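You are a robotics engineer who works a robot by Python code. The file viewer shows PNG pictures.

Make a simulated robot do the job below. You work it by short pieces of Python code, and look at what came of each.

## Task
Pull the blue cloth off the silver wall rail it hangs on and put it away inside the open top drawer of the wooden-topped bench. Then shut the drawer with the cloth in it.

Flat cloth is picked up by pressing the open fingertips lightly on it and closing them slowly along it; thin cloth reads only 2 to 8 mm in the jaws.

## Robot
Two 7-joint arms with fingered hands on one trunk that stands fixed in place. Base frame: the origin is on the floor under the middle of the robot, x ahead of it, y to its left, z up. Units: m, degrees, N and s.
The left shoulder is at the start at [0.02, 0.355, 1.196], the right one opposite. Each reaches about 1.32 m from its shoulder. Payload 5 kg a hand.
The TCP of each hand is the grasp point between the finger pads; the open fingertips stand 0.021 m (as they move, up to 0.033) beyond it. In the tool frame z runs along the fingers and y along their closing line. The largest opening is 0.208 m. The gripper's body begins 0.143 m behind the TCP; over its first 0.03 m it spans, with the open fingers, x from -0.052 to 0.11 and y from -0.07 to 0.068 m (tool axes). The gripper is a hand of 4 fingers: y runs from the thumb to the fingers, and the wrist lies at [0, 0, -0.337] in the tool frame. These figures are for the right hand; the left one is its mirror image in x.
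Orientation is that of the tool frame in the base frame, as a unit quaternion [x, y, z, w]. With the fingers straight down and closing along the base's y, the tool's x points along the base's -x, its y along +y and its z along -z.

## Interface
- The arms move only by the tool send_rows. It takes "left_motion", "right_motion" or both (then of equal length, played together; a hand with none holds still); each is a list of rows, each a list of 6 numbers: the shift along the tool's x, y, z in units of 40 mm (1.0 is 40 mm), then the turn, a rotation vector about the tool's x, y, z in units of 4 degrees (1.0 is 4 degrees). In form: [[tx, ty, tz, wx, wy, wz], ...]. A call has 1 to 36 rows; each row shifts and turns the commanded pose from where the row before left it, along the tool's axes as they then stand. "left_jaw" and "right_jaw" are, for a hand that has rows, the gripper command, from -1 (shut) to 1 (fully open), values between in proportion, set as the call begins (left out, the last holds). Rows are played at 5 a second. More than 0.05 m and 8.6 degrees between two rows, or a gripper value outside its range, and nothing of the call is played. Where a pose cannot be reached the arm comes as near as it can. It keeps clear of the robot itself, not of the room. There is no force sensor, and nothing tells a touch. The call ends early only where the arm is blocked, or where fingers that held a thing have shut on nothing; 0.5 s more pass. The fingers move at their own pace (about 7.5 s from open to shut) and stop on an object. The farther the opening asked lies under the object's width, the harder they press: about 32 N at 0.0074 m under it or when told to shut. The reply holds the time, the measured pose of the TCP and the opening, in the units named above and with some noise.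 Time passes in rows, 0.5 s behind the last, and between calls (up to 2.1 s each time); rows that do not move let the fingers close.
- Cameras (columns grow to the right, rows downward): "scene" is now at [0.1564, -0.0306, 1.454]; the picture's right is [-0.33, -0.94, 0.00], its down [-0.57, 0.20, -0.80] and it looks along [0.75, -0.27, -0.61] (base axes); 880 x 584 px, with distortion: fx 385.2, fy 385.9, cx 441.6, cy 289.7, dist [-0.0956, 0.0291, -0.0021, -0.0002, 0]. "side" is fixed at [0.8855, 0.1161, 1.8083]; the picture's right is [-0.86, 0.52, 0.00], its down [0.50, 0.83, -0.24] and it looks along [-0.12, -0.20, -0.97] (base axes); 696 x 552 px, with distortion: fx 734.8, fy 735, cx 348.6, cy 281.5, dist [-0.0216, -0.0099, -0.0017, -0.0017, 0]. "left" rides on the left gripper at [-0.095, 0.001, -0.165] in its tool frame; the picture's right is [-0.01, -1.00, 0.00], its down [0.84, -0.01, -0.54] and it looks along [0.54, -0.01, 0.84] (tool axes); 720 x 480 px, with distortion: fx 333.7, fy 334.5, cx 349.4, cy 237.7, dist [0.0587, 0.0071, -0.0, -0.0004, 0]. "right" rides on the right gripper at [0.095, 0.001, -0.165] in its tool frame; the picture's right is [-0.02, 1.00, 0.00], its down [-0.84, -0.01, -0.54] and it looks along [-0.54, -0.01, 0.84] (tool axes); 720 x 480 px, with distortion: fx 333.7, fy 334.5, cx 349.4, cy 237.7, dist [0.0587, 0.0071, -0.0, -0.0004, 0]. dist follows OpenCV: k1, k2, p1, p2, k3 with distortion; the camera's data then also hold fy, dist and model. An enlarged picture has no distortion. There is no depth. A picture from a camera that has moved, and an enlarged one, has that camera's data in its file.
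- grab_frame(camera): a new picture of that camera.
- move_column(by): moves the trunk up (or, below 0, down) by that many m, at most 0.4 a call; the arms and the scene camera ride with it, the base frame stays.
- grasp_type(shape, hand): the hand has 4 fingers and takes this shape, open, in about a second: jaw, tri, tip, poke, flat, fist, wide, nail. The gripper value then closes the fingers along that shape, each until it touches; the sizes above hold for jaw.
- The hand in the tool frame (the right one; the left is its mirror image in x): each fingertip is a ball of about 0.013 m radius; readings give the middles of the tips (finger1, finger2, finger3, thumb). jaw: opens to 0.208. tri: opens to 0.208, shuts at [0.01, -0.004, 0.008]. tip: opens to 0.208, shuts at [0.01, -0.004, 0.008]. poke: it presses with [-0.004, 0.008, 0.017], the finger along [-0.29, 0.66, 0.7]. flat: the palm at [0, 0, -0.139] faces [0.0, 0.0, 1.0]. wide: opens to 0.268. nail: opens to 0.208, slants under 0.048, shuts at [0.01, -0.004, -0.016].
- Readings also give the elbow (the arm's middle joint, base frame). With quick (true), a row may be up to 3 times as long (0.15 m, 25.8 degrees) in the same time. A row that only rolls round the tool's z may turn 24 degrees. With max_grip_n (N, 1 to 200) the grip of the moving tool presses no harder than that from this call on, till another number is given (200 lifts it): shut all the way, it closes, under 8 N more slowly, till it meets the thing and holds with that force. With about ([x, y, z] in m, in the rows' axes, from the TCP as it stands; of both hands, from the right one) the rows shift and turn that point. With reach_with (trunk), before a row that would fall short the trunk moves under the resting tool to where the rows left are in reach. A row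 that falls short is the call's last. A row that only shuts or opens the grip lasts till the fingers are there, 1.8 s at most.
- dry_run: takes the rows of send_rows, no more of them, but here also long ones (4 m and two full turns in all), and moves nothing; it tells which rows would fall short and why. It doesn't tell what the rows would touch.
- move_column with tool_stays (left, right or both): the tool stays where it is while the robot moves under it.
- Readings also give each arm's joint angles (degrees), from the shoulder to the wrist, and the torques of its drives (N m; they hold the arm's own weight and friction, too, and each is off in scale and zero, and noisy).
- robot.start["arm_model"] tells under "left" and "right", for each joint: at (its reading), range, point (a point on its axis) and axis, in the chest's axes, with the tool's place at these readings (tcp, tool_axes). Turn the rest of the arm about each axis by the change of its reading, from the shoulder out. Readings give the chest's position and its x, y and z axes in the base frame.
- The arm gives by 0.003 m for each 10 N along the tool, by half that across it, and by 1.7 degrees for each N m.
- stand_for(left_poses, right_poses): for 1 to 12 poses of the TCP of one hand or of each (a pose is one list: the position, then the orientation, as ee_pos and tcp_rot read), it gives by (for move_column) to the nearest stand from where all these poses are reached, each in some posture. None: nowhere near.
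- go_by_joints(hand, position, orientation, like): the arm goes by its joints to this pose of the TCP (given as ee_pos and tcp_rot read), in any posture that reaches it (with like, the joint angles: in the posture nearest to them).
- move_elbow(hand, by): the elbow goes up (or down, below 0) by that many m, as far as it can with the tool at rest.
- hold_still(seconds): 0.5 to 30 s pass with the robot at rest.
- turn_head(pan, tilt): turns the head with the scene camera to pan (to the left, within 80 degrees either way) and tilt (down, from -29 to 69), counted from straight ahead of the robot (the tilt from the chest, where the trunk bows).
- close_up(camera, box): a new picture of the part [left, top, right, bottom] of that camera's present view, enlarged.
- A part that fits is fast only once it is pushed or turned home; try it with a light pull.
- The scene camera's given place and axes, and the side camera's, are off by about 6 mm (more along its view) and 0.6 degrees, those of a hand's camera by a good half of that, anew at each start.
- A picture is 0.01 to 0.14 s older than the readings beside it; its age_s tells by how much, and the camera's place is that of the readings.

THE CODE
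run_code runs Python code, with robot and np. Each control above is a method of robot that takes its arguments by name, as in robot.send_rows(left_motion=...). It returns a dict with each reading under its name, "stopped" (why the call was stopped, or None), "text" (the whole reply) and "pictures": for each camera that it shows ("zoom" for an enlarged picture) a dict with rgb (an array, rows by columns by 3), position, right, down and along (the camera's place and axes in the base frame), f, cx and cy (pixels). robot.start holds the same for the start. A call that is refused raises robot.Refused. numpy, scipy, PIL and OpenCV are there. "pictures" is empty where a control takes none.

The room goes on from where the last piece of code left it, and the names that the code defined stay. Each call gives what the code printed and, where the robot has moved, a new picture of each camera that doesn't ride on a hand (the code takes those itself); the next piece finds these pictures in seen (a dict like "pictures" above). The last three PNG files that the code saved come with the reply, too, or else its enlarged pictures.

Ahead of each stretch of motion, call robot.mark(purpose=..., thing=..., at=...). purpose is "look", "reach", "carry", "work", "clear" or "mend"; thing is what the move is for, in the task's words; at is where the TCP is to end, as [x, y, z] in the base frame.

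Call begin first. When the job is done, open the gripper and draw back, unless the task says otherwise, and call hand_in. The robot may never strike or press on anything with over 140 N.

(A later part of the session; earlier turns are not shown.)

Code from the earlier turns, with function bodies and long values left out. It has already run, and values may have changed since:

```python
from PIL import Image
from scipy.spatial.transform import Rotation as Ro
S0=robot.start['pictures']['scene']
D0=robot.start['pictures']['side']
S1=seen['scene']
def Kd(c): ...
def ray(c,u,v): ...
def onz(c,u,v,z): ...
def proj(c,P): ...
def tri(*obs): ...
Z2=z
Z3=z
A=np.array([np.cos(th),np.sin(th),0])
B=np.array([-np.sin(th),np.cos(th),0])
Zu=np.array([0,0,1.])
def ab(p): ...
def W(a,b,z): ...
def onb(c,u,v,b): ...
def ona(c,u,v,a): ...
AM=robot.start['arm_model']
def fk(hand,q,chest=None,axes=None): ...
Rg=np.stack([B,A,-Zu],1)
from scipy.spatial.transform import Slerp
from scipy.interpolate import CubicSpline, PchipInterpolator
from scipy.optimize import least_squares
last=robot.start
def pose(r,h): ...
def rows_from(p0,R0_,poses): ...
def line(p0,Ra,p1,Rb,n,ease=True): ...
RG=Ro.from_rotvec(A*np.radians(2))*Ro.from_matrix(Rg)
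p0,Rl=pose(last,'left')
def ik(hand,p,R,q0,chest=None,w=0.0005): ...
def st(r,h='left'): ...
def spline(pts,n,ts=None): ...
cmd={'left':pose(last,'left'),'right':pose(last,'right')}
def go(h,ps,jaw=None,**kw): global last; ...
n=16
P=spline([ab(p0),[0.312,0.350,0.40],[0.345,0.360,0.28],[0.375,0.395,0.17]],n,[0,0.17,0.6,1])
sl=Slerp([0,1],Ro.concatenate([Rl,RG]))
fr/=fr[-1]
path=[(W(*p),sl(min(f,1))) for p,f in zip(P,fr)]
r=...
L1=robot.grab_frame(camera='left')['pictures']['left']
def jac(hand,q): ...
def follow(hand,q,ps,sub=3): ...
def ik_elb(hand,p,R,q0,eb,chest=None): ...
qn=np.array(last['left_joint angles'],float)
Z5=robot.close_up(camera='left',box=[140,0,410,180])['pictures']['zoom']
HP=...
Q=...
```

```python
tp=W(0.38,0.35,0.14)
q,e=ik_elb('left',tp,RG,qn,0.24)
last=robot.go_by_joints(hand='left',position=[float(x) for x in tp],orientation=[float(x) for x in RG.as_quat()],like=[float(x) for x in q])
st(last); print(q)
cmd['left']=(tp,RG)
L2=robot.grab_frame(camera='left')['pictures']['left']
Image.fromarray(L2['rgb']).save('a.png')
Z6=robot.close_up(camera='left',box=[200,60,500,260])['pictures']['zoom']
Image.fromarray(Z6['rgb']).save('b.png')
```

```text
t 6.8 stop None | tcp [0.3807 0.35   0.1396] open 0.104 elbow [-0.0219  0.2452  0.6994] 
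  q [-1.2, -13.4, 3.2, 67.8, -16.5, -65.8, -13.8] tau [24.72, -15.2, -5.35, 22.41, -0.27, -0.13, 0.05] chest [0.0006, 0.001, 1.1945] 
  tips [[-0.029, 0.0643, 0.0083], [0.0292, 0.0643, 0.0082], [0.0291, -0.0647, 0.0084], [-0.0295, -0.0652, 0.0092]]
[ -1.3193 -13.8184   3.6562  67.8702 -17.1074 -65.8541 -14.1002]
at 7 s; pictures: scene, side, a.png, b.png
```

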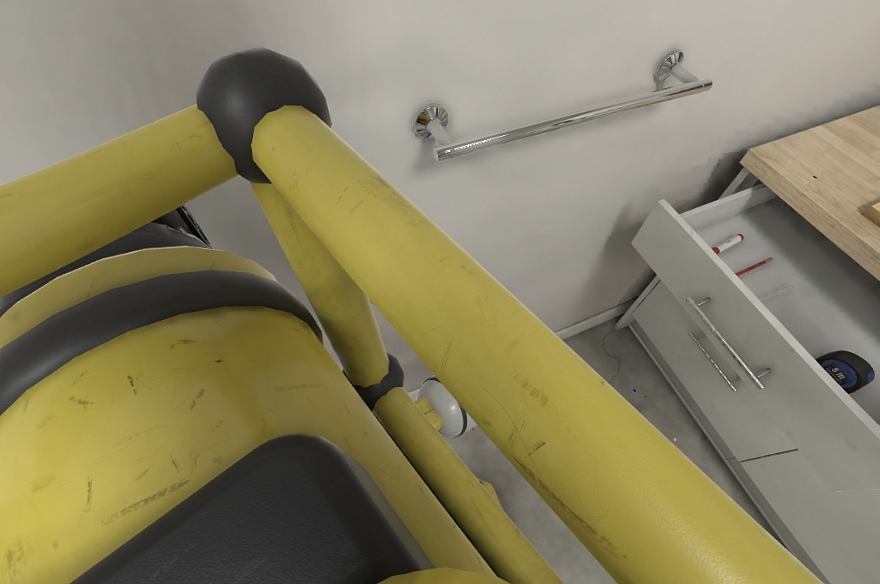

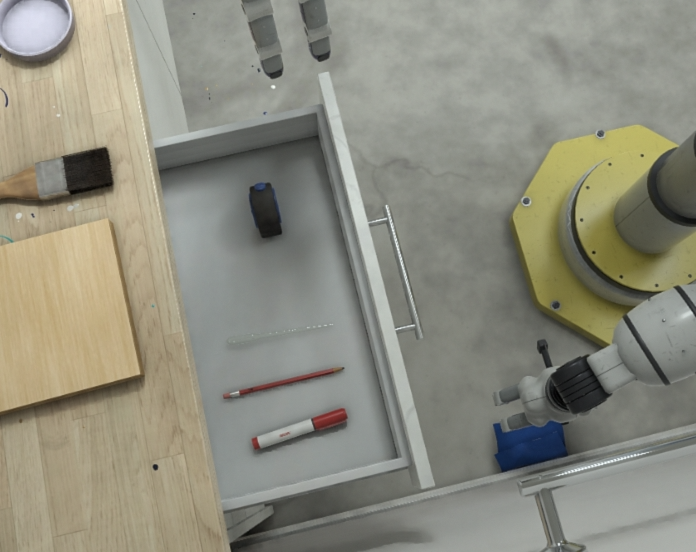

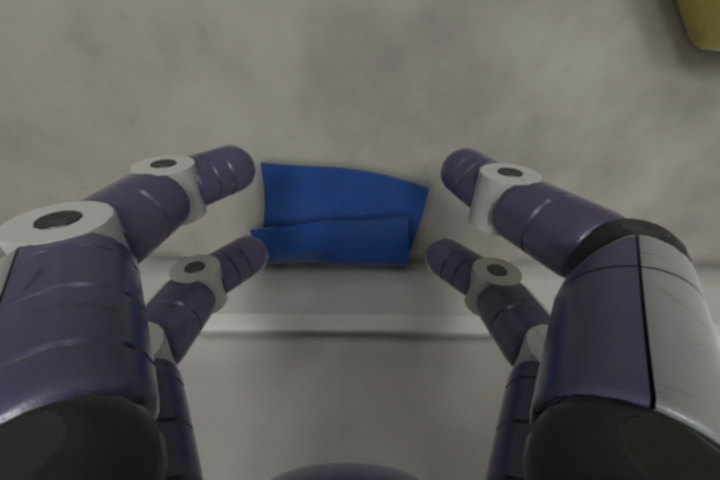

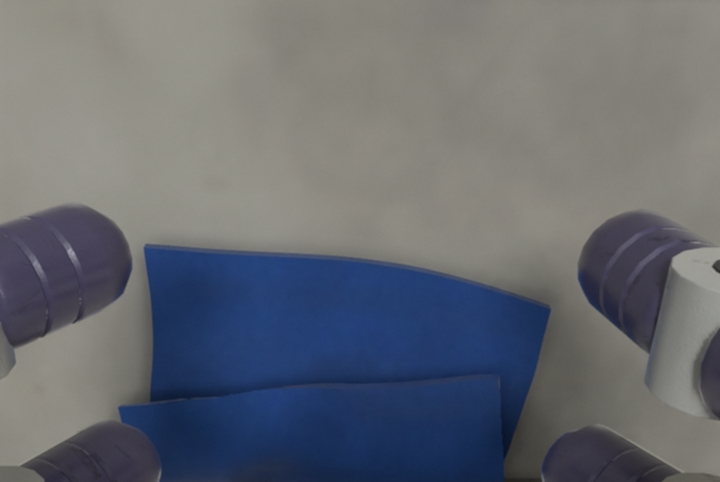

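```python
Z7=robot.close_up(camera='left',box=[210,150,495,340])['pictures']['zoom']
Image.fromarray(Z7['rgb']).save('a.png')
for n_,o in dict(c1=((Z5,373,39),(Z6,145,246)),c2=((Z5,535,377),(Z6,550,309)),f1=((Z5,219,101),(Z6,119,407)),f2=((Z5,468,381),(Z6,499,376)),w1=((Z5,388,455),(L2,409,265))).items():
    p,e=tri(*o);print(n_,ab(p),e)
print('skirt bottom',ab(onz(L2,420,262,0)),ab(onz(L2,700,266,0)))
t=onb(L2,340,315,ab(onz(L2,420,262,0))[1]);print(ab(t),ab(onz(L2,340,333,t[2])))
for uv in [(145,246),(350,262),(550,309),(119,407),(330,385),(499,376)]: print(ab(onz(Z6,*uv,0.003)))
```

```text
c1 [0.459  0.3697 0.0109] [0.0021, 0.0021]
c2 [0.2987 0.3972 0.0012] [0.0025, 0.0025]
f1 [0.4783 0.4398 0.0154] [0.0022, 0.0022]
f2 [0.3173 0.4263 0.0067] [0.0023, 0.0023]
w1 [0.3094 0.4855 0.0114] [0.0024, 0.0024]
skirt bottom [0.2971 0.4896 0.    ] [-0.003   0.4879  0.    ]
[0.387  0.4896 0.0819] [0.387  0.515  0.0819]
[0.4629 0.3717 0.003 ]
[0.3832 0.377  0.003 ]
[0.3018 0.3961 0.003 ]
[0.4844 0.4467 0.003 ]
[0.3914 0.4338 0.003 ]
[0.3189 0.4281 0.003 ]
at 7 s; pictures: a.png
```

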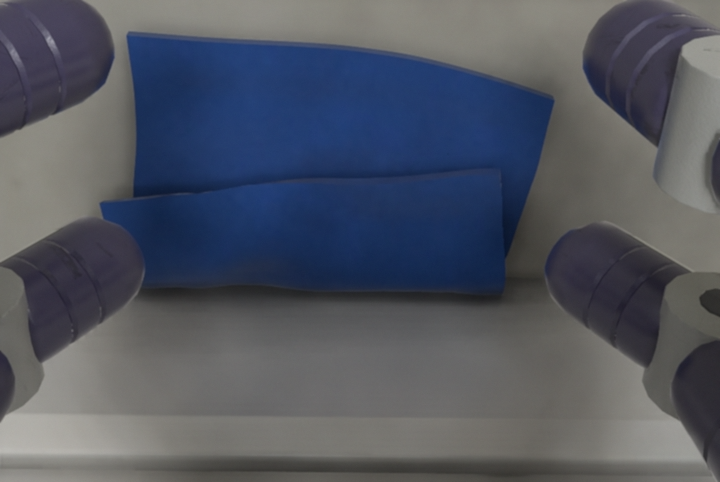

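```python
P=[[0.381,0.366,0.124],[0.383,0.388,0.103],[0.385,0.408,0.081],[0.386,0.421,0.061],[0.387,0.427,0.045],[0.387,0.428,0.034],[0.387,0.428,0.027],[0.387,0.428,0.0225]]
r=go('left',[(W(*p),RG) for p in P],jaw=-0.12)
L3=robot.grab_frame(camera='left')['pictures']['left']
Image.fromarray(L3['rgb']).save('a.png')
```

```text
t 8.9 stop None | tcp [0.3876 0.4283 0.0268] open 0.0912 elbow [0.0763 0.3481 0.708 ] 
  q [13.3, -5.0, 2.1, 33.7, -10.3, -46.6, -10.9] tau [30.77, -5.72, -0.33, 14.77, -0.33, 0.6, 0.03] chest [0.0004, 0.0007, 1.1948] 
  tips [[-0.029, 0.0582, 0.0078], [0.0288, 0.0576, 0.008], [0.0292, -0.0589, 0.0077], [-0.0303, -0.0589, 0.0091]]
at 9 s; pictures: scene, side, a.png
```

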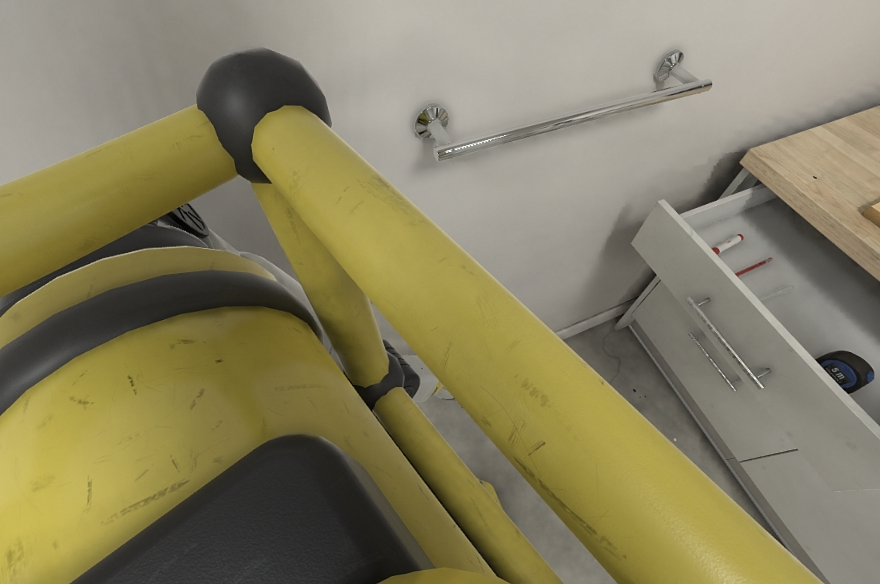

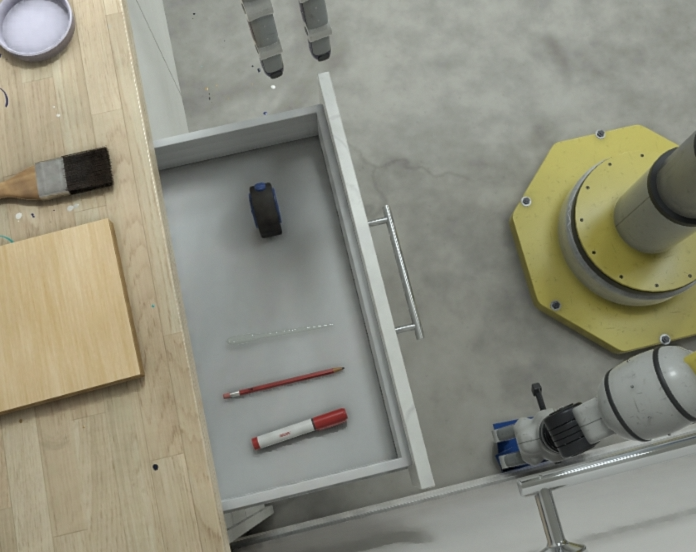

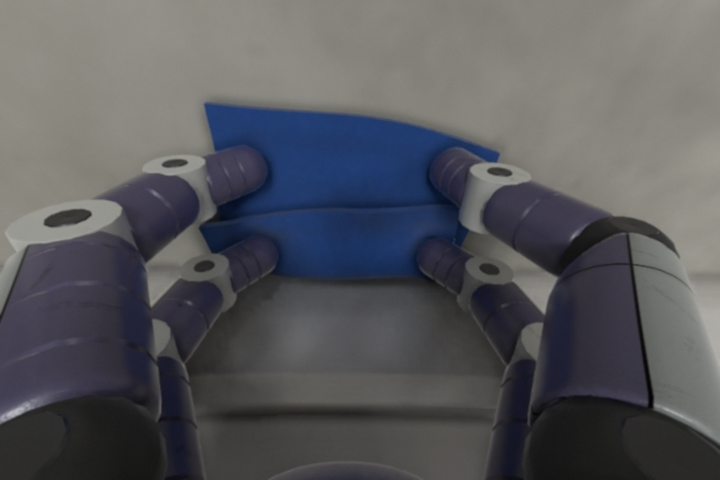

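```python
r=go('left',[cmd['left']]*6,jaw=-1)
L4=robot.grab_frame(camera='left')['pictures']['left']
Image.fromarray(L4['rgb']).save('a.png')
```

```text
t 13.0 stop None | tcp [0.3852 0.4279 0.0245] open 0.013 elbow [0.0744 0.3516 0.709 ] 
  q [13.5, -5.0, 2.3, 33.3, -9.8, -46.2, -11.3] tau [31.74, -5.17, 0.48, 16.92, -0.08, 0.37, 0.03] chest [0.0005, 0.0008, 1.1947] 
  tips [[-0.0294, 0.0254, 0.0064], [0.029, 0.016, 0.0024], [0.0296, -0.019, 0.004], [-0.0284, -0.0036, 0.0043]]
at 13 s; pictures: scene, side, a.png
```

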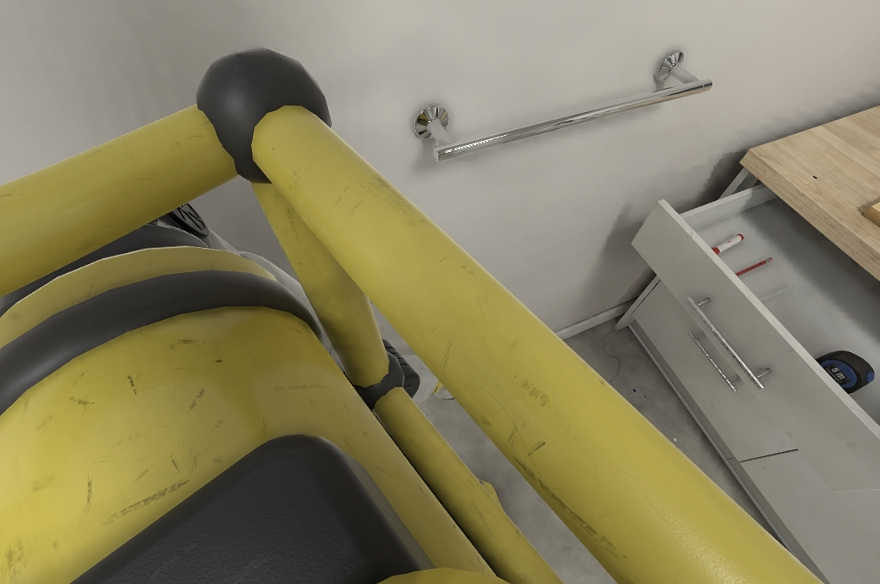

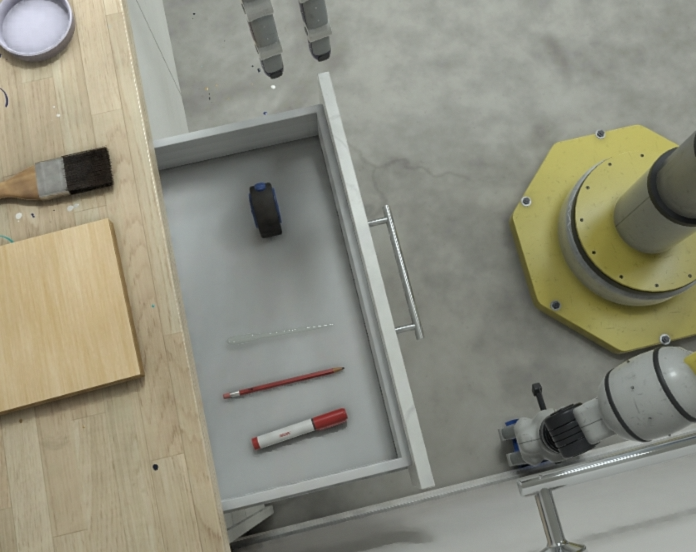

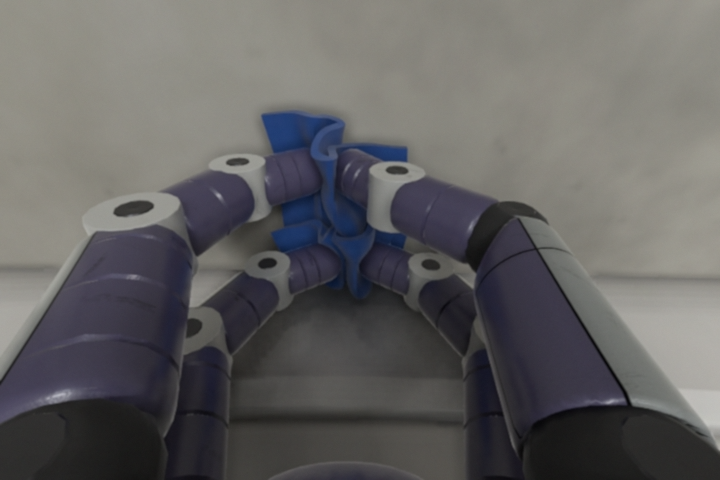

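```python
ZD=robot.close_up(camera='side',box=[130,50,440,296])['pictures']['zoom']
Image.fromarray(ZD['rgb']).save('a.png')
ZR=robot.close_up(camera='right',box=[320,20,720,287])['pictures']['zoom']
Image.fromarray(ZR['rgb']).save('b.png')
ZS=robot.close_up(camera='scene',box=[560,130,880,420])['pictures']['zoom']
Image.fromarray(ZS['rgb']).save('c.png')
```

```text
at 13 s; pictures: a.png, b.png, c.png
```

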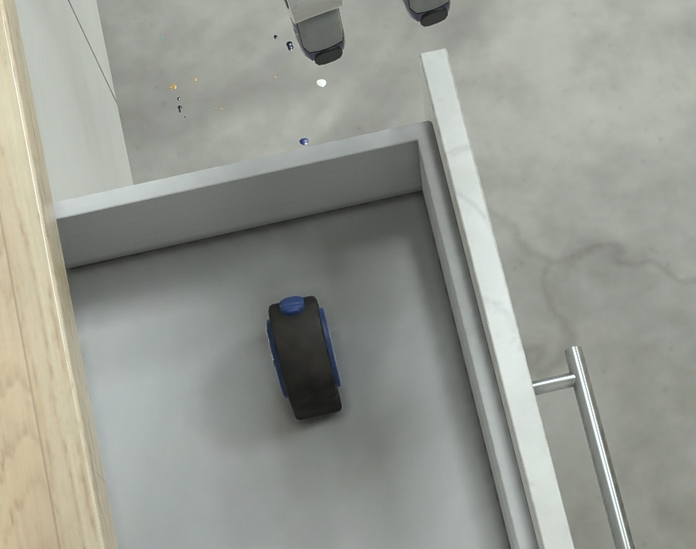

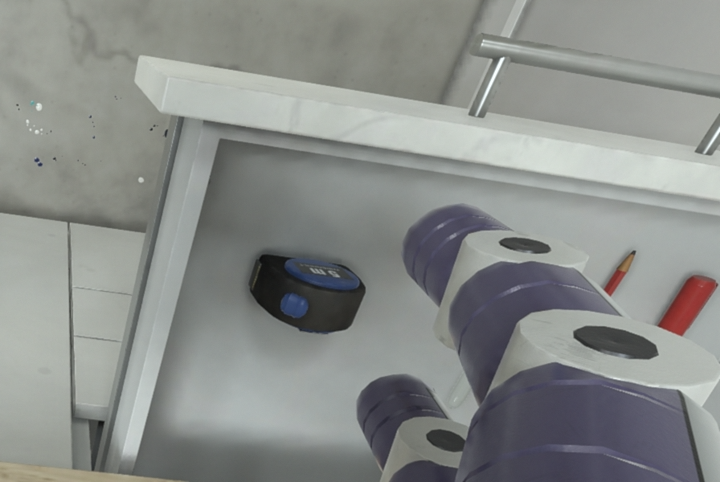

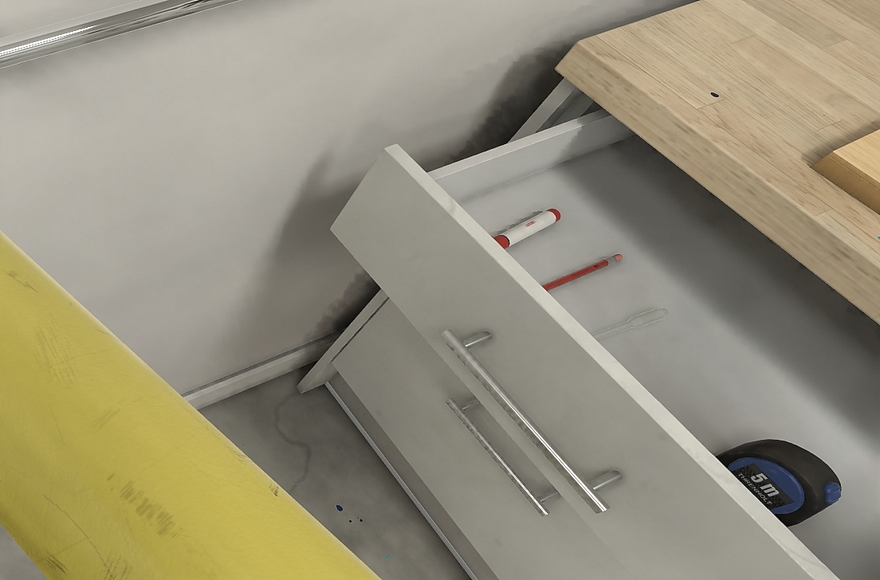

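```python
F=dict(frontR_outer=((ZD,445,49),(ZR,139,55)),frontR_inner=((ZD,421,53),(ZR,134,82)),handleR=((ZD,573,348),(ZR,476,45),(ZS,603,511)),
 handleL=((Z3,646,135),(ZS,446,332)),postR=((ZD,534,388),(ZS,617,475)),postL=((Z3,589,115),(ZS,490,336)),
 button=((ZD,291,303),(ZR,294,305),(ZS,833,491)),penciltip=((Z3,471,201),(ZR,634,250)),eraser=((Z3,197,265),(ZS,622,257)),
 bulb=((Z3,202,140),(ZS,668,311)),markerend=((Z3,264,374),(ZS,559,213)),spot=((Z3,40,428),(ZS,715,95)),frontL_outer=((Z3,678,470),(ZS,385,148)),frontL_inner=((Z3,646,476),(ZS,397,144)),
 boxcorner=((ZD,418,140),(ZR,204,122)),floorcorner=((ZD,422,191),(ZR,219,139)))
for k,o in F.items():
    p,e=tri(*o);print(k,ab(p),e)
for k,uv,z in [('pip tip',(334,324),0.76),('pip bulb',(228,341),0.76),('tape near',(271,237),0.78),('bench edge',(160,180),0.9),('bench edge',(222,500),0.9),('inner front',(365,320),0.84)]:
    print(k,ab(onz(D0,*uv,z)))
print('rail near end',ab(onb(S1,436,155,0.424)),ab(onb(S1,711,85,0.424)))
```

```text
frontR_outer [ 0.7095 -0.1735  0.8348] [0.0021, 0.0021]
frontR_inner [ 0.7242 -0.174   0.8351] [0.0008, 0.0008]
handleR [0.6792 0.0351 0.7967] [0.0059, 0.0071, 0.0067]
handleL [0.6779 0.2372 0.8085] [0.0009, 0.0009]
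postR [0.7067 0.0606 0.8139] [0.0005, 0.0005]
postL [0.7091 0.2164 0.8139] [0.0024, 0.0024]
button [ 0.8479 -0.0287  0.8247] [0.0039, 0.0074, 0.0079]
penciltip [0.7921 0.2436 0.7526] [0.0038, 0.0038]
eraser [0.9611 0.2438 0.7774] [0.001, 0.001]
bulb [0.9417 0.1704 0.781 ] [0.0003, 0.0003]
markerend [0.9344 0.3172 0.7868] [0.0016, 0.0016]
spot [1.036  0.3237 0.9193] [0.0003, 0.0003]
frontL_outer [0.7187 0.4253 0.8754] [0.0013, 0.0013]
frontL_inner [0.7358 0.4248 0.8745] [0.0005, 0.0005]
boxcorner [ 0.7404 -0.1251  0.8136] [0.0023, 0.0023]
floorcorner [ 0.7486 -0.1045  0.7833] [0.007, 0.007]
pip tip [0.7871 0.1795 0.76  ]
pip bulb [0.9411 0.1667 0.76  ]
tape near [0.8462 0.0356 0.78  ]
bench edge [ 0.967  -0.0373  0.9   ]
bench edge [0.9703 0.3793 0.9   ]
inner front [0.7475 0.1988 0.84  ]
rail near end [0.2324 0.424  1.1341] [0.6691 0.424  1.1318]
at 13 s; pictures: none, as the robot has not moved
```

```python
RV=Ro.from_matrix(Rg)
def ori(pitch,yaw=0,roll=0):
    # pitch: fingers swing forward (+a); roll: fingers toward the wall; yaw about vertical
    return Ro.from_rotvec(Zu*np.radians(yaw))*Ro.from_rotvec(-B*np.radians(pitch))*Ro.from_rotvec(A*np.radians(roll))*RV
def mkpath(wp,n,orif=ori,ease=(3,3)):
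    wp=np.array(wp,float)
    d=np.diff(wp,axis=0); L=np.sqrt((d[:,:3]**2).sum(1)+((d[:,3:]*0.005)**2).sum(1))
    ts=np.r_[0,np.cumsum(L)];ts/=ts[-1]
    w=np.ones(n)
    for i in range(ease[0]): w[i]=(i+1)/(ease[0]+1)
    for i in range(ease[1]): w[-1-i]=(i+1)/(ease[1]+1)
    s=np.clip(np.cumsum(w)/w.sum(),0,1)
    V=PchipInterpolator(ts,wp)(s)
    return [(W(*v[:3]),orif(*v[3:])) for v in V],V
def segd(p,a,b):
    t=np.clip((p-a)@(b-a)/((b-a)@(b-a)),0,1);return np.linalg.norm(p-a-t*(b-a))
def boxd(p,lo,hi): return np.linalg.norm(np.maximum(0,np.maximum(np.array(lo)-p,p-np.array(hi))))
HPc=np.array([[sx*0.045,sy*0.035,0.021] for sx in(-1,1) for sy in(-1,1)]+[[sx*0.048,sy*0.085,-0.06] for sx in(-1,1) for sy in(-1,1)]+[[sx*0.056,sy*0.074,-0.17] for sx in(-1,1) for sy in(-1,1)]+[[-0.115,0,-0.165]])
def report(ps,q0,step=2):
    Q=follow('left',q0,ps)
    for i in list(range(0,len(ps),step))+[len(ps)-1]:
        J,t,T=fk('left',Q[i])
        arm=[J[1]+(J[3]-J[1])*s for s in np.linspace(0,1,8)]+[J[3]+(J[5]-J[3])*s for s in np.linspace(0,1,8)]
        rd=min(segd(p,W(0.23,0.424,1.132),W(0.67,0.424,1.132)) for p in arm)
        hp=[ab(x) for x in HPc@T.T+t]
        dd=min(min(boxd(x,[0.712,-0.18,0.73],[0.745,0.43,0.875]),boxd(x,[0.67,0.03,0.79],[0.72,0.24,0.82]),boxd(x,[0.965,-1,0.87],[1.6,0.5,0.92])) for x in hp)
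        print(i,ab(t).round(3),Q[i].round(0),'elb',ab(J[3]).round(2),'rail %.3f drawer %.3f'%(rd,dd))
    return Q
wp=[[0.387,0.428,0.0225,0,0,2],[0.39,0.41,0.10,0,0,2],[0.46,0.30,0.40,12,-3,0],[0.56,0.17,0.72,33,-8,0],[0.60,0.125,0.90,43,-10,0],[0.68,0.11,0.985,40,-9,0],[0.79,0.103,0.985,25,-4,0],[0.85,0.103,0.94,13,0,0]]
ps,V=mkpath(wp,44)
Q=report(ps,last['left_joint angles'])
rw=np.array(rows_from(*cmd['left'],ps));print(np.linalg.norm(rw[:,:3],axis=1).max()*.04,np.linalg.norm(rw[:,3:],axis=1).max()*4)
print(robot.dry_run(left_motion=rows_from(*cmd['left'],ps[1::2]+[(W(0.86,0.103,0.80),ori(9))]))['text'])
```

```text
0 [0.387 0.426 0.031] [ 12.  -5.   2.  36. -10. -48. -11.] elb [0.07 0.35 0.71] rail 0.293 drawer 0.586
2 [0.388 0.417 0.071] [  7.  -6.   2.  50. -10. -56. -12.] elb [0.02 0.32 0.7 ] rail 0.306 drawer 0.549
4 [0.393 0.401 0.132] [  2.  -8.   1.  65. -11. -66. -13.] elb [-0.01  0.29  0.69] rail 0.316 drawer 0.492
6 [0.403 0.381 0.192] [ -2. -10.  -0.  76. -11. -72. -14.] elb [-0.04  0.27  0.69] rail 0.320 drawer 0.436
8 [0.417 0.359 0.251] [ -4. -12.  -2.  85. -12. -77. -15.] elb [-0.05  0.25  0.69] rail 0.323 drawer 0.382
10 [0.434 0.336 0.309] [ -6. -13.  -4.  93. -12. -81. -16.] elb [-0.06  0.23  0.7 ] rail 0.326 drawer 0.330
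12 [0.451 0.313 0.367] [ -7. -15.  -6. 100. -13. -84. -17.] elb [-0.07  0.21  0.7 ] rail 0.327 drawer 0.283
14 [0.467 0.29  0.424] [ -8. -17.  -8. 106. -14. -87. -17.] elb [-0.07  0.19  0.71] rail 0.328 drawer 0.243
16 [0.484 0.267 0.48 ] [ -8. -18. -11. 111. -15. -89. -17.] elb [-0.07  0.18  0.71] rail 0.328 drawer 0.210
18 [0.502 0.243 0.535] [ -8. -20. -14. 115. -16. -91. -17.] elb [-0.06  0.16  0.72] rail 0.327 drawer 0.177
20 [0.52  0.219 0.589] [ -7. -22. -17. 119. -18. -93. -17.] elb [-0.05  0.15  0.72] rail 0.303 drawer 0.143
22 [0.538 0.196 0.645] [ -6. -23. -20. 121. -19. -94. -17.] elb [-0.03  0.14  0.73] rail 0.282 drawer 0.095
24 [0.555 0.176 0.701] [ -4. -25. -23. 124. -20. -95. -17.] elb [-0.02  0.13  0.74] rail 0.267 drawer 0.068
26 [0.569 0.158 0.76 ] [ -2. -27. -25. 126. -21. -97. -17.] elb [0.01 0.11 0.75] rail 0.256 drawer 0.061
28 [0.579 0.142 0.822] [  0. -29. -28. 128. -23. -99. -18.] elb [0.03 0.1  0.76] rail 0.252 drawer 0.044
30 [0.593 0.129 0.881] [   5.  -32.  -29.  129.  -24. -102.  -18.] elb [0.06 0.09 0.78] rail 0.256 drawer 0.073
32 [0.622 0.119 0.939] [  12.  -37.  -27.  125.  -27. -106.  -18.] elb [0.12 0.08 0.81] rail 0.272 drawer 0.084
34 [0.672 0.111 0.984] [  23.  -41.  -22.  117.  -29. -109.  -18.] elb [0.18 0.07 0.86] rail 0.287 drawer 0.084
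36 [0.724 0.106 0.985] [  31.  -43.  -15.  105.  -31. -109.  -15.] elb [0.23 0.07 0.9 ] rail 0.274 drawer 0.073
38 [0.778 0.103 0.985] [  44.  -45.   -6.   89.  -33. -111.  -10.] elb [0.28 0.08 0.96] rail 0.249 drawer 0.076
40 [0.822 0.103 0.97 ] [  55.  -44.    2.   72.  -32. -111.   -4.] elb [0.33 0.11 1.01] rail 0.227 drawer 0.081
42 [0.846 0.103 0.945] [  61.  -42.    7.   60.  -30. -109.    0.] elb [0.35 0.13 1.04] rail 0.213 drawer 0.081
43 [0.85  0.103 0.94 ] [  63.  -41.    8.   57.  -30. -108.    1.] elb [0.36 0.13 1.05] rail 0.210 drawer 0.077
0.03734945547314976 4.550772628806558
every row is in reach
left fingertips at the last pose, as now bent (base frame): [[0.868, -0.188, 0.798], [0.876, -0.13, 0.8], [0.844, -0.12, 0.794], [0.842, -0.18, 0.794]]
at 13 s; pictures: scene, side
```

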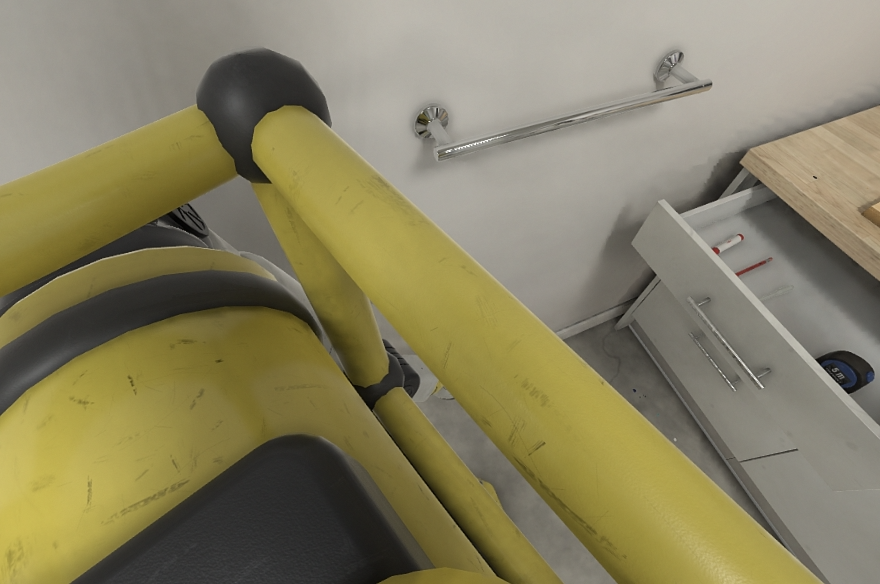

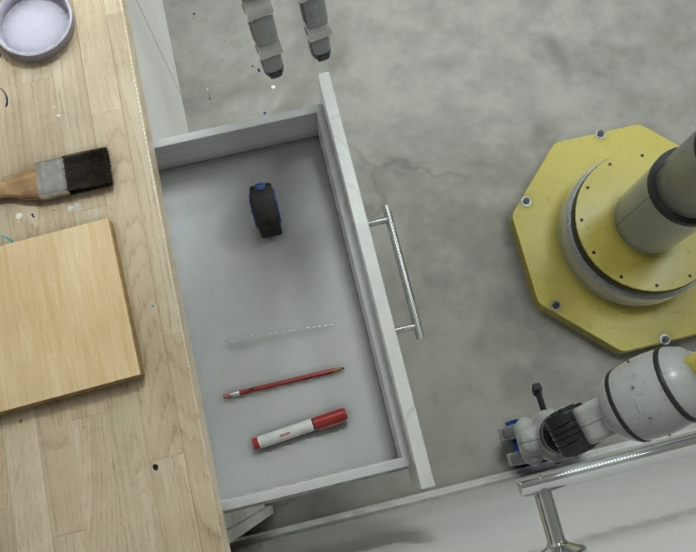

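```python
wp=[[0.387,0.428,0.0225,0,0,2],[0.39,0.412,0.10,0,-2,2],[0.455,0.32,0.40,12,-14,0],[0.545,0.205,0.72,33,-25,0],[0.585,0.15,0.90,43,-29,0],[0.675,0.12,0.985,40,-29,0],[0.79,0.105,0.985,26,-24,0],[0.85,0.103,0.94,14,-18,0]]
ps,V=mkpath(wp,44)
Q=report(ps,last['left_joint angles'],3)
rw=np.array(rows_from(*cmd['left'],ps));print(np.linalg.norm(rw[:,:3],axis=1).max()*.04,np.linalg.norm(rw[:,3:],axis=1).max()*4)
wp2=[[0.387,0.428,0.0225,0,0,2],[0.39,0.412,0.10,0,-2,2],[0.455,0.32,0.40,12,-10,-3],[0.545,0.205,0.72,33,-16,-8],[0.585,0.15,0.90,43,-18,-12],[0.675,0.12,0.985,40,-17,-13],[0.79,0.105,0.985,26,-13,-12],[0.85,0.103,0.94,14,-9,-9]]
ps2,V2=mkpath(wp2,44)
Q2=report(ps2,last['left_joint angles'],3)
```

```text
0 [0.387 0.426 0.031] [ 12.  -5.   2.  36. -10. -48. -11.] elb [0.07 0.35 0.71] rail 0.293 drawer 0.586
3 [0.39  0.411 0.102] [  4.  -7.   1.  58. -10. -62. -15.] elb [0.   0.31 0.69] rail 0.313 drawer 0.519
6 [0.403 0.387 0.194] [ -2.  -8.  -1.  76. -10. -73. -19.] elb [-0.04  0.28  0.69] rail 0.320 drawer 0.433
9 [0.424 0.359 0.283] [ -5. -10.  -4.  90.  -8. -80. -23.] elb [-0.07  0.26  0.69] rail 0.324 drawer 0.350
12 [0.448 0.33  0.371] [ -6. -11.  -6. 101.  -7. -86. -26.] elb [-0.07  0.25  0.69] rail 0.326 drawer 0.277
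15 [0.47  0.3   0.457] [ -6. -12.  -9. 110.  -6. -91. -28.] elb [-0.07  0.23  0.7 ] rail 0.326 drawer 0.220
18 [0.495 0.269 0.542] [ -5. -14. -12. 117.  -5. -96. -29.] elb [-0.05  0.22  0.7 ] rail 0.298 drawer 0.179
21 [0.52  0.238 0.626] [  -3.  -16.  -14.  123.   -4. -100.  -30.] elb [-0.03  0.21  0.71] rail 0.242 drawer 0.115
24 [0.543 0.208 0.712] [   1.  -19.  -16.  127.   -2. -104.  -31.] elb [0.01 0.19 0.72] rail 0.195 drawer 0.071
27 [0.561 0.179 0.803] [   6.  -22.  -17.  130.   -1. -108.  -31.] elb [0.05 0.18 0.73] rail 0.162 drawer 0.053
30 [0.581 0.153 0.891] [  13.  -26.  -18.  131.   -1. -113.  -29.] elb [0.11 0.16 0.76] rail 0.160 drawer 0.078
33 [0.641 0.128 0.971] [  26.  -31.  -16.  122.   -4. -118.  -26.] elb [0.21 0.15 0.82] rail 0.203 drawer 0.082
36 [0.724 0.112 0.985] [  37.  -33.  -13.  105.   -7. -117.  -24.] elb [0.27 0.16 0.88] rail 0.235 drawer 0.073
39 [0.802 0.104 0.983] [  52.  -34.   -8.   82.  -11. -115.  -17.] elb [0.34 0.17 0.96] rail 0.205 drawer 0.077
42 [0.846 0.103 0.945] [  60.  -34.   -4.   62.  -12. -112.  -11.] elb [0.37 0.18 1.02] rail 0.184 drawer 0.069
43 [0.85  0.103 0.94 ] [  62.  -34.   -3.   60.  -12. -111.  -10.] elb [0.37 0.18 1.03] rail 0.182 drawer 0.064
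0.03694290570942892 4.328558736014726
0 [0.387 0.426 0.031] [ 12.  -5.   2.  36. -10. -48. -11.] elb [0.07 0.35 0.71] rail 0.293 drawer 0.586
3 [0.39  0.412 0.102] [  4.  -7.   1.  58. -10. -61. -15.] elb [0.   0.31 0.69] rail 0.313 drawer 0.519
6 [0.402 0.387 0.194] [ -2.  -9.  -1.  76. -10. -73. -18.] elb [-0.04  0.28  0.69] rail 0.320 drawer 0.434
9 [0.424 0.359 0.283] [ -5. -10.  -3.  90.  -8. -80. -22.] elb [-0.06  0.26  0.69] rail 0.324 drawer 0.352
12 [0.448 0.33  0.371] [ -6. -12.  -5. 101.  -5. -87. -24.] elb [-0.07  0.24  0.69] rail 0.326 drawer 0.279
15 [0.47  0.3   0.458] [ -6. -13.  -7. 110.  -4. -93. -26.] elb [-0.06  0.23  0.7 ] rail 0.325 drawer 0.222
18 [0.495 0.269 0.543] [ -5. -16.  -9. 117.  -3. -97. -26.] elb [-0.05  0.21  0.7 ] rail 0.293 drawer 0.181
21 [0.52  0.238 0.627] [  -2.  -18.  -11.  122.   -1. -101.  -27.] elb [-0.02  0.19  0.71] rail 0.235 drawer 0.121
24 [0.543 0.207 0.712] [   1.  -21.  -12.  126.   -0. -105.  -27.] elb [0.02 0.18 0.72] rail 0.185 drawer 0.071
27 [0.561 0.179 0.804] [   6.  -24.  -13.  130.    2. -110.  -26.] elb [0.06 0.16 0.74] rail 0.145 drawer 0.054
30 [0.581 0.153 0.891] [  13.  -28.  -13.  130.    3. -115.  -25.] elb [0.12 0.15 0.77] rail 0.136 drawer 0.077
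33 [0.641 0.128 0.971] [  27.  -33.  -11.  121.   -0. -119.  -21.] elb [0.21 0.14 0.83] rail 0.179 drawer 0.082
36 [0.723 0.112 0.985] [  38.  -35.   -8.  105.   -3. -117.  -17.] elb [0.27 0.15 0.89] rail 0.212 drawer 0.065
39 [0.802 0.104 0.983] [  52.  -35.   -2.   82.   -6. -116.  -10.] elb [0.34 0.17 0.97] rail 0.204 drawer 0.081
42 [0.846 0.103 0.945] [  60.  -34.    1.   63.   -8. -112.   -4.] elb [0.37 0.19 1.02] rail 0.181 drawer 0.072
43 [0.85  0.103 0.94 ] [  62.  -34.    1.   61.   -8. -111.   -3.] elb [0.37 0.19 1.03] rail 0.178 drawer 0.068
at 13 s; pictures: none, as the robot has not moved
```

```python
JR,_,_=fk('right',robot.start['right_joint angles'])
print(proj(S0,JR[[3,4,5]]))
def raydist(c,u,v,a,b):
    o,r=ray(c,u,v);d=(b-a)/np.linalg.norm(b-a);n=np.cross(r,d);n/=np.linalg.norm(n)
    s=np.linalg.lstsq(np.stack([d,-r],1),o-a,rcond=None)[0]
    return round(abs((o-a)@n),3),round(s[0],3)
ua=JR[2]-JR[1]
for uv in [(826,275),(843,310),(842,350),(850,385),(828,440)]: print('upper',raydist(S0,*uv,JR[1],JR[2]),raydist(S0,*uv,JR[1],JR[3]))
for uv in [(686,55),(620,148),(720,70),(650,170),(674,181)]: print('fore',raydist(S0,*uv,JR[5],JR[4]))
def follow(hand,q,ps,sub=4,mar=2):
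    lo,hi=np.array(AM[hand]['range']).T;lo=lo+mar;hi=hi-mar
    q=np.array(q,float);out=[]
    for p,R in ps:
        for k in range(sub):
            _,t,T=fk(hand,q);e=np.r_[p-t,(R*Ro.from_matrix(T).inv()).as_rotvec()]
            J=jac(hand,q)
            for it in range(3):
                dq=np.degrees(J.T@np.linalg.solve(J@J.T+1e-5*np.eye(6),e))
                bad=((q<=lo+1e-6)&(dq<-1e-9))|((q>=hi-1e-6)&(dq>1e-9))
                if not bad.any():break
                J[:,bad]=0
            q=np.clip(q+dq,lo,hi)
        out.append(q.copy())
    return np.array(out)
def spheres(J):
    u=(J[2]-J[1])/np.linalg.norm(J[2]-J[1]); f=(J[4]-J[5])/np.linalg.norm(J[4]-J[5])
    return [(J[1]+u*s,r) for s,r in((0.15,.08),(0.25,.10),(0.33,.10),(0.42,.08))]+[(J[3],.08)]+[(J[5]+f*s,r) for s,r in((0,.05),(.08,.06),(.16,.085),(.25,.055),(.35,.055))]
def report(ps,q0,step=2):
    Q=follow('left',q0,ps)
    for i in list(range(0,len(ps),step))+[len(ps)-1]:
        J,t,T=fk('left',Q[i])
        rd=min(segd(p,W(0.23,0.424,1.132),W(0.67,0.424,1.132))-r-0.011 for p,r in spheres(J))
        hp=[ab(x) for x in HPc@T.T+t]
        dd=min(min(boxd(x,[0.712,-0.18,0.73],[0.745,0.43,0.875]),boxd(x,[0.67,0.03,0.79],[0.72,0.24,0.82]),boxd(x,[0.965,-1,0.87],[1.6,0.5,0.92])) for x in hp)
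        print(i,ab(t).round(3),Q[i].round(0),'elb',ab(J[3]).round(2),'rail %.3f drawer %.3f err %.3f'%(rd,dd,np.linalg.norm(t-ps[i][0])))
    return Q
wp=[[0.387,0.428,0.0225,0,0,2],[0.39,0.412,0.10,0,-2,2],[0.455,0.32,0.40,13,-12,2],[0.545,0.205,0.72,36,-20,2],[0.585,0.15,0.90,48,-22,2],[0.675,0.12,0.985,47,-21,2],[0.79,0.105,0.985,32,-16,1],[0.85,0.103,0.94,17,-10,0]]
ps,V=mkpath(wp,44)
dn,_=mkpath([wp[-1],[0.86,0.103,0.80,8,-5,0]],7)
Q=report(ps+dn,last['left_joint angles'],3)
print(robot.dry_run(left_motion=rows_from(*cmd['left'],ps[1::2]+dn))['text'])
```

```text
[[858.5392 237.866 ]
 [760.2666 173.0887]
 [571.2118  63.7394]]
upper (np.float64(0.063), np.float64(0.49)) (np.float64(0.048), np.float64(0.449))
upper (np.float64(0.061), np.float64(0.399)) (np.float64(0.049), np.float64(0.37))
upper (np.float64(0.075), np.float64(0.319)) (np.float64(0.064), np.float64(0.302))
upper (np.float64(0.078), np.float64(0.261)) (np.float64(0.07), np.float64(0.25))
upper (np.float64(0.106), np.float64(0.182)) (np.float64(0.099), np.float64(0.18))
fore (np.float64(0.075), np.float64(0.131))
fore (np.float64(0.066), np.float64(0.128))
fore (np.float64(0.079), np.float64(0.18))
fore (np.float64(0.072), np.float64(0.185))
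fore (np.float64(0.068), np.float64(0.225))
0 [0.387 0.426 0.031] [ 12.  -5.   2.  36. -10. -48. -11.] elb [0.07 0.35 0.71] rail 0.212 drawer 0.586 err 0.000
3 [0.39  0.411 0.103] [  4.  -7.   1.  58. -10. -62. -15.] elb [0.   0.31 0.69] rail 0.234 drawer 0.518 err 0.000
6 [0.403 0.386 0.196] [ -2.  -9.  -2.  77. -10. -73. -18.] elb [-0.04  0.28  0.69] rail 0.248 drawer 0.431 err 0.000
9 [0.425 0.358 0.286] [ -6. -10.  -4.  91. -10. -79. -21.] elb [-0.07  0.25  0.69] rail 0.257 drawer 0.348 err 0.000
12 [0.449 0.328 0.375] [ -8. -12.  -7. 102. -10. -84. -24.] elb [-0.08  0.24  0.7 ] rail 0.262 drawer 0.276 err 0.000
15 [0.471 0.298 0.462] [ -8. -13. -10. 111.  -9. -89. -25.] elb [-0.08  0.22  0.7 ] rail 0.263 drawer 0.224 err 0.000
18 [0.496 0.267 0.548] [ -8. -15. -13. 119.  -9. -92. -27.] elb [-0.07  0.21  0.7 ] rail 0.243 drawer 0.177 err 0.000
21 [0.521 0.236 0.632] [ -6. -17. -16. 124.  -8. -95. -27.] elb [-0.05  0.19  0.71] rail 0.193 drawer 0.114 err 0.000
24 [0.545 0.205 0.719] [ -3. -20. -18. 129.  -8. -98. -27.] elb [-0.02  0.17  0.72] rail 0.154 drawer 0.079 err 0.000
27 [0.562 0.177 0.811] [   1.  -21.  -22.  133.   -6. -100.  -25.] elb [0.01 0.17 0.72] rail 0.129 drawer 0.055 err 0.000
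30 [0.584 0.151 0.897] [   9.  -21.  -25.  134.   -5. -104.  -18.] elb [0.08 0.19 0.74] rail 0.129 drawer 0.084 err 0.000
33 [0.649 0.126 0.976] [  26.  -21.  -27.  125.   -2. -110.   -8.] elb [0.2  0.23 0.79] rail 0.132 drawer 0.083 err 0.000
36 [0.732 0.111 0.985] [  37.  -21.  -26.  109.    1. -110.   -2.] elb [0.27 0.25 0.84] rail 0.120 drawer 0.070 err 0.000
39 [0.807 0.104 0.981] [  53.  -21.  -26.   86.    7. -112.    7.] elb [0.35 0.27 0.94] rail 0.063 drawer 0.077 err 0.000
42 [0.846 0.103 0.945] [  62.  -21.  -27.   67.   14. -110.   13.] elb [0.38 0.28 1.  ] rail 0.029 drawer 0.073 err 0.000
45 [0.852 0.103 0.914] [  63.  -21.  -29.   62.   15. -109.   14.] elb [0.39 0.28 1.01] rail 0.026 drawer 0.067 err 0.000
48 [0.858 0.103 0.826] [  63.  -21.  -32.   51.   18. -103.   17.] elb [0.39 0.28 1.01] rail 0.024 drawer 0.015 err 0.000
50 [0.86  0.103 0.8  ] [  64.  -21.  -34.   46.   20. -101.   18.] elb [0.39 0.28 1.02] rail 0.021 drawer 0.019 err 0.000
every row is in reach
left fingertips at the last pose, as now bent (base frame): [[0.864, -0.189, 0.798], [0.877, -0.132, 0.8], [0.846, -0.119, 0.795], [0.84, -0.179, 0.795]]
at 13 s; pictures: scene, side
```

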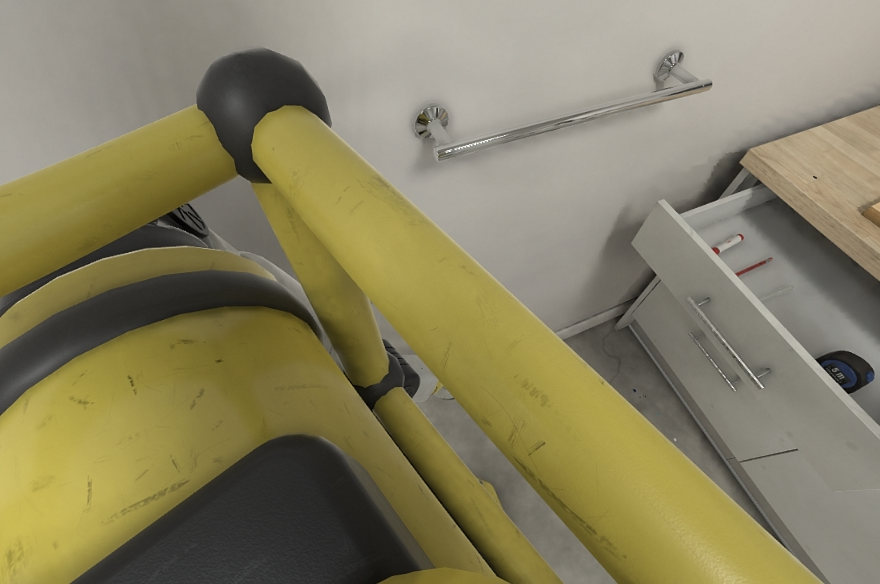

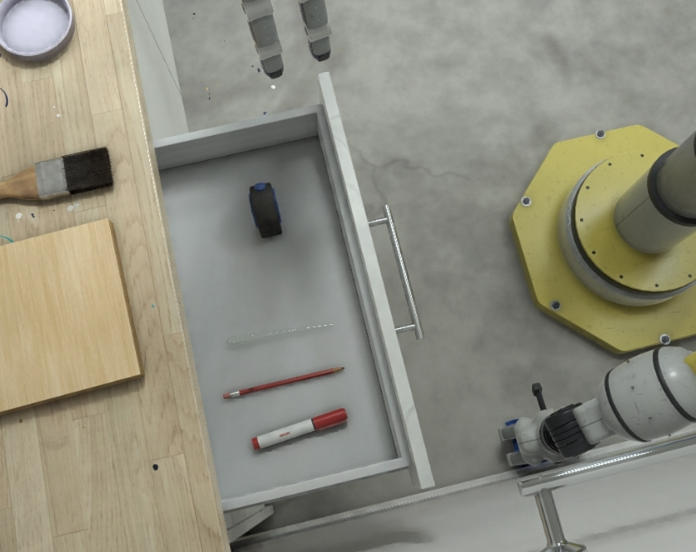

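```python
def spheres(J):
    u=(J[2]-J[1])/np.linalg.norm(J[2]-J[1]); f=(J[4]-J[5])/np.linalg.norm(J[4]-J[5])
    return [(J[1]+u*s,r) for s,r in((0.15,.09),(0.26,.085),(0.32,.08),(0.40,.066),(0.49,.066))]+[(J[3],.065)]+[(J[5]+f*s,r) for s,r in((0,.05),(.08,.06),(.16,.08),(.25,.055),(.35,.055))]
wpa=wp[:5]+[[0.635,0.128,0.965,48,-22,2]]
pa,Va=mkpath(wpa,33,ease=(4,2))
rw=np.array(rows_from(*cmd['left'],pa));print(np.linalg.norm(rw[:,:3],axis=1).max()*.04)
print(robot.dry_run(left_motion=rw.tolist())['text'])
robot.mark(purpose="carry",thing="blue cloth",at=[float(x) for x in W(0.86,0.103,0.81)])
r=go('left',pa)
print(ab(pa[-1][0]),np.degrees((pose(r,'left')[1]*pa[-1][1].inv()).as_rotvec()))
L5=robot.grab_frame(camera='left')['pictures']['left']
Image.fromarray(L5['rgb']).save('a.png')
```

```text
0.0353818740399745
every row is in reach
left fingertips at the last pose, as now bent (base frame): [[0.643, -0.099, 0.978], [0.671, -0.047, 0.976], [0.654, -0.034, 0.95], [0.628, -0.087, 0.959]]
t 20.3 stop None | tcp [0.6339 0.1262 0.9673] open 0.0058 elbow [0.2063 0.3267 0.7761] 
  q [29.6, -9.6, -32.6, 127.5, 8.4, -108.9, 4.9] tau [41.97, -19.62, 4.28, 15.94, -0.54, 3.55, 0.01] chest [0.0007, 0.0009, 1.195] 
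  tips [[-0.0286, 0.0259, 0.0077], [0.0291, 0.0164, 0.0049], [0.0295, -0.0162, 0.0036], [-0.03, 0.0003, 0.0063]]
[0.635 0.128 0.965] [0.0461 0.147  0.1518]
at 22 s; pictures: scene, side, a.png
```

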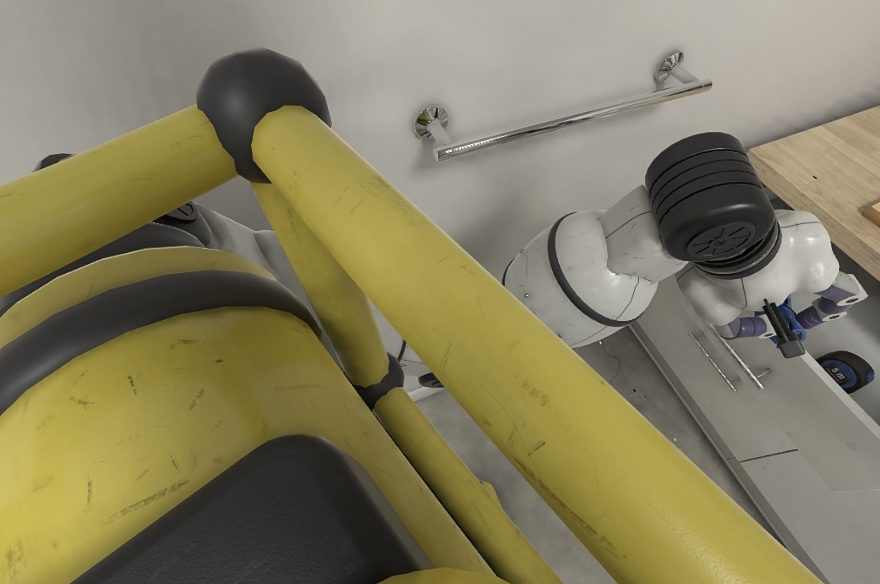

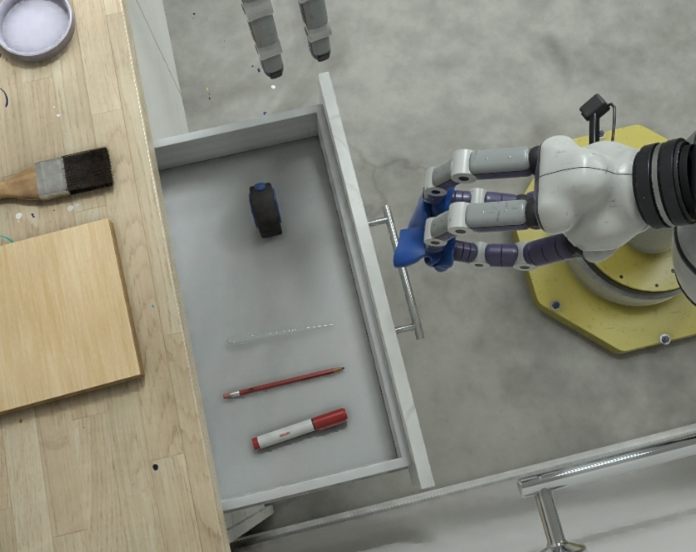

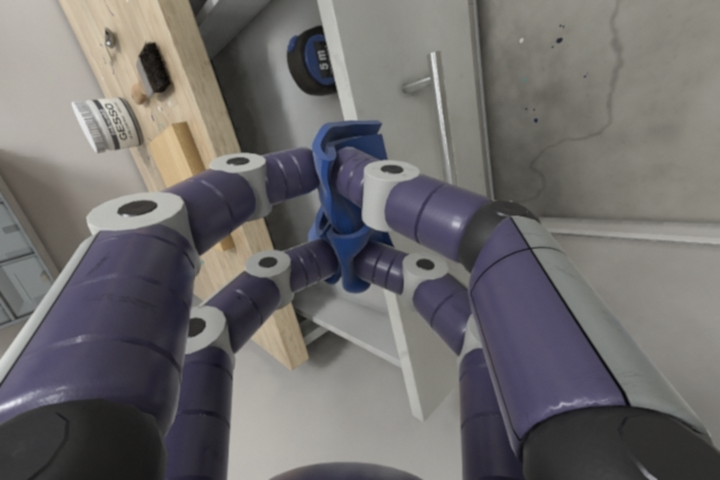

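```python
p,R=pose(last,'left')
def intool(c,u,v,x,p,R):
    o,r=ray(c,u,v);o=R.inv().apply(o-p);r=R.inv().apply(r);return o+r*(x-o[0])/r[0]
for uv in [(237,162),(397,170),(133,208),(88,220),(210,165)]: print('closed',intool(L5,*uv,-0.045,p,R))
for uv in [(174,163),(67,217),(8,238)]: print('open .09',intool(L3,*uv,-0.045,W(0.3876,0.4283,0.0268),RG))
Z8=robot.close_up(camera='left',box=[180,0,500,213])['pictures']['zoom']
Image.fromarray(Z8['rgb']).save('a.png')
Z9=robot.close_up(camera='left',box=[180,220,500,433])['pictures']['zoom']
Image.fromarray(Z9['rgb']).save('b.png')
Z10=robot.close_up(camera='side',box=[360,80,660,318])['pictures']['zoom']
Image.fromarray(Z10['rgb']).save('c.png')
print(proj(Z10,p+R.apply(np.array(last['left_fingertips']))),proj(Z10,L5['position']))
```

```text
closed [-0.045   0.0468 -0.0286]
closed [-0.045  -0.0201 -0.0348]
closed [-0.045   0.0665 -0.0712]
closed [-0.045   0.0745 -0.079 ]
closed [-0.045   0.0565 -0.0328]
open .09 [-0.045   0.0705 -0.0317]
open .09 [-0.045   0.0806 -0.0768]
open .09 [-0.045   0.0867 -0.088 ]
[[156.7743 258.2901]
 [162.7959 367.8979]
 [200.9904 386.9937]
 [187.5443 272.1686]] [[497.4046  82.4257]]
at 26 s; pictures: a.png, b.png, c.png
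```

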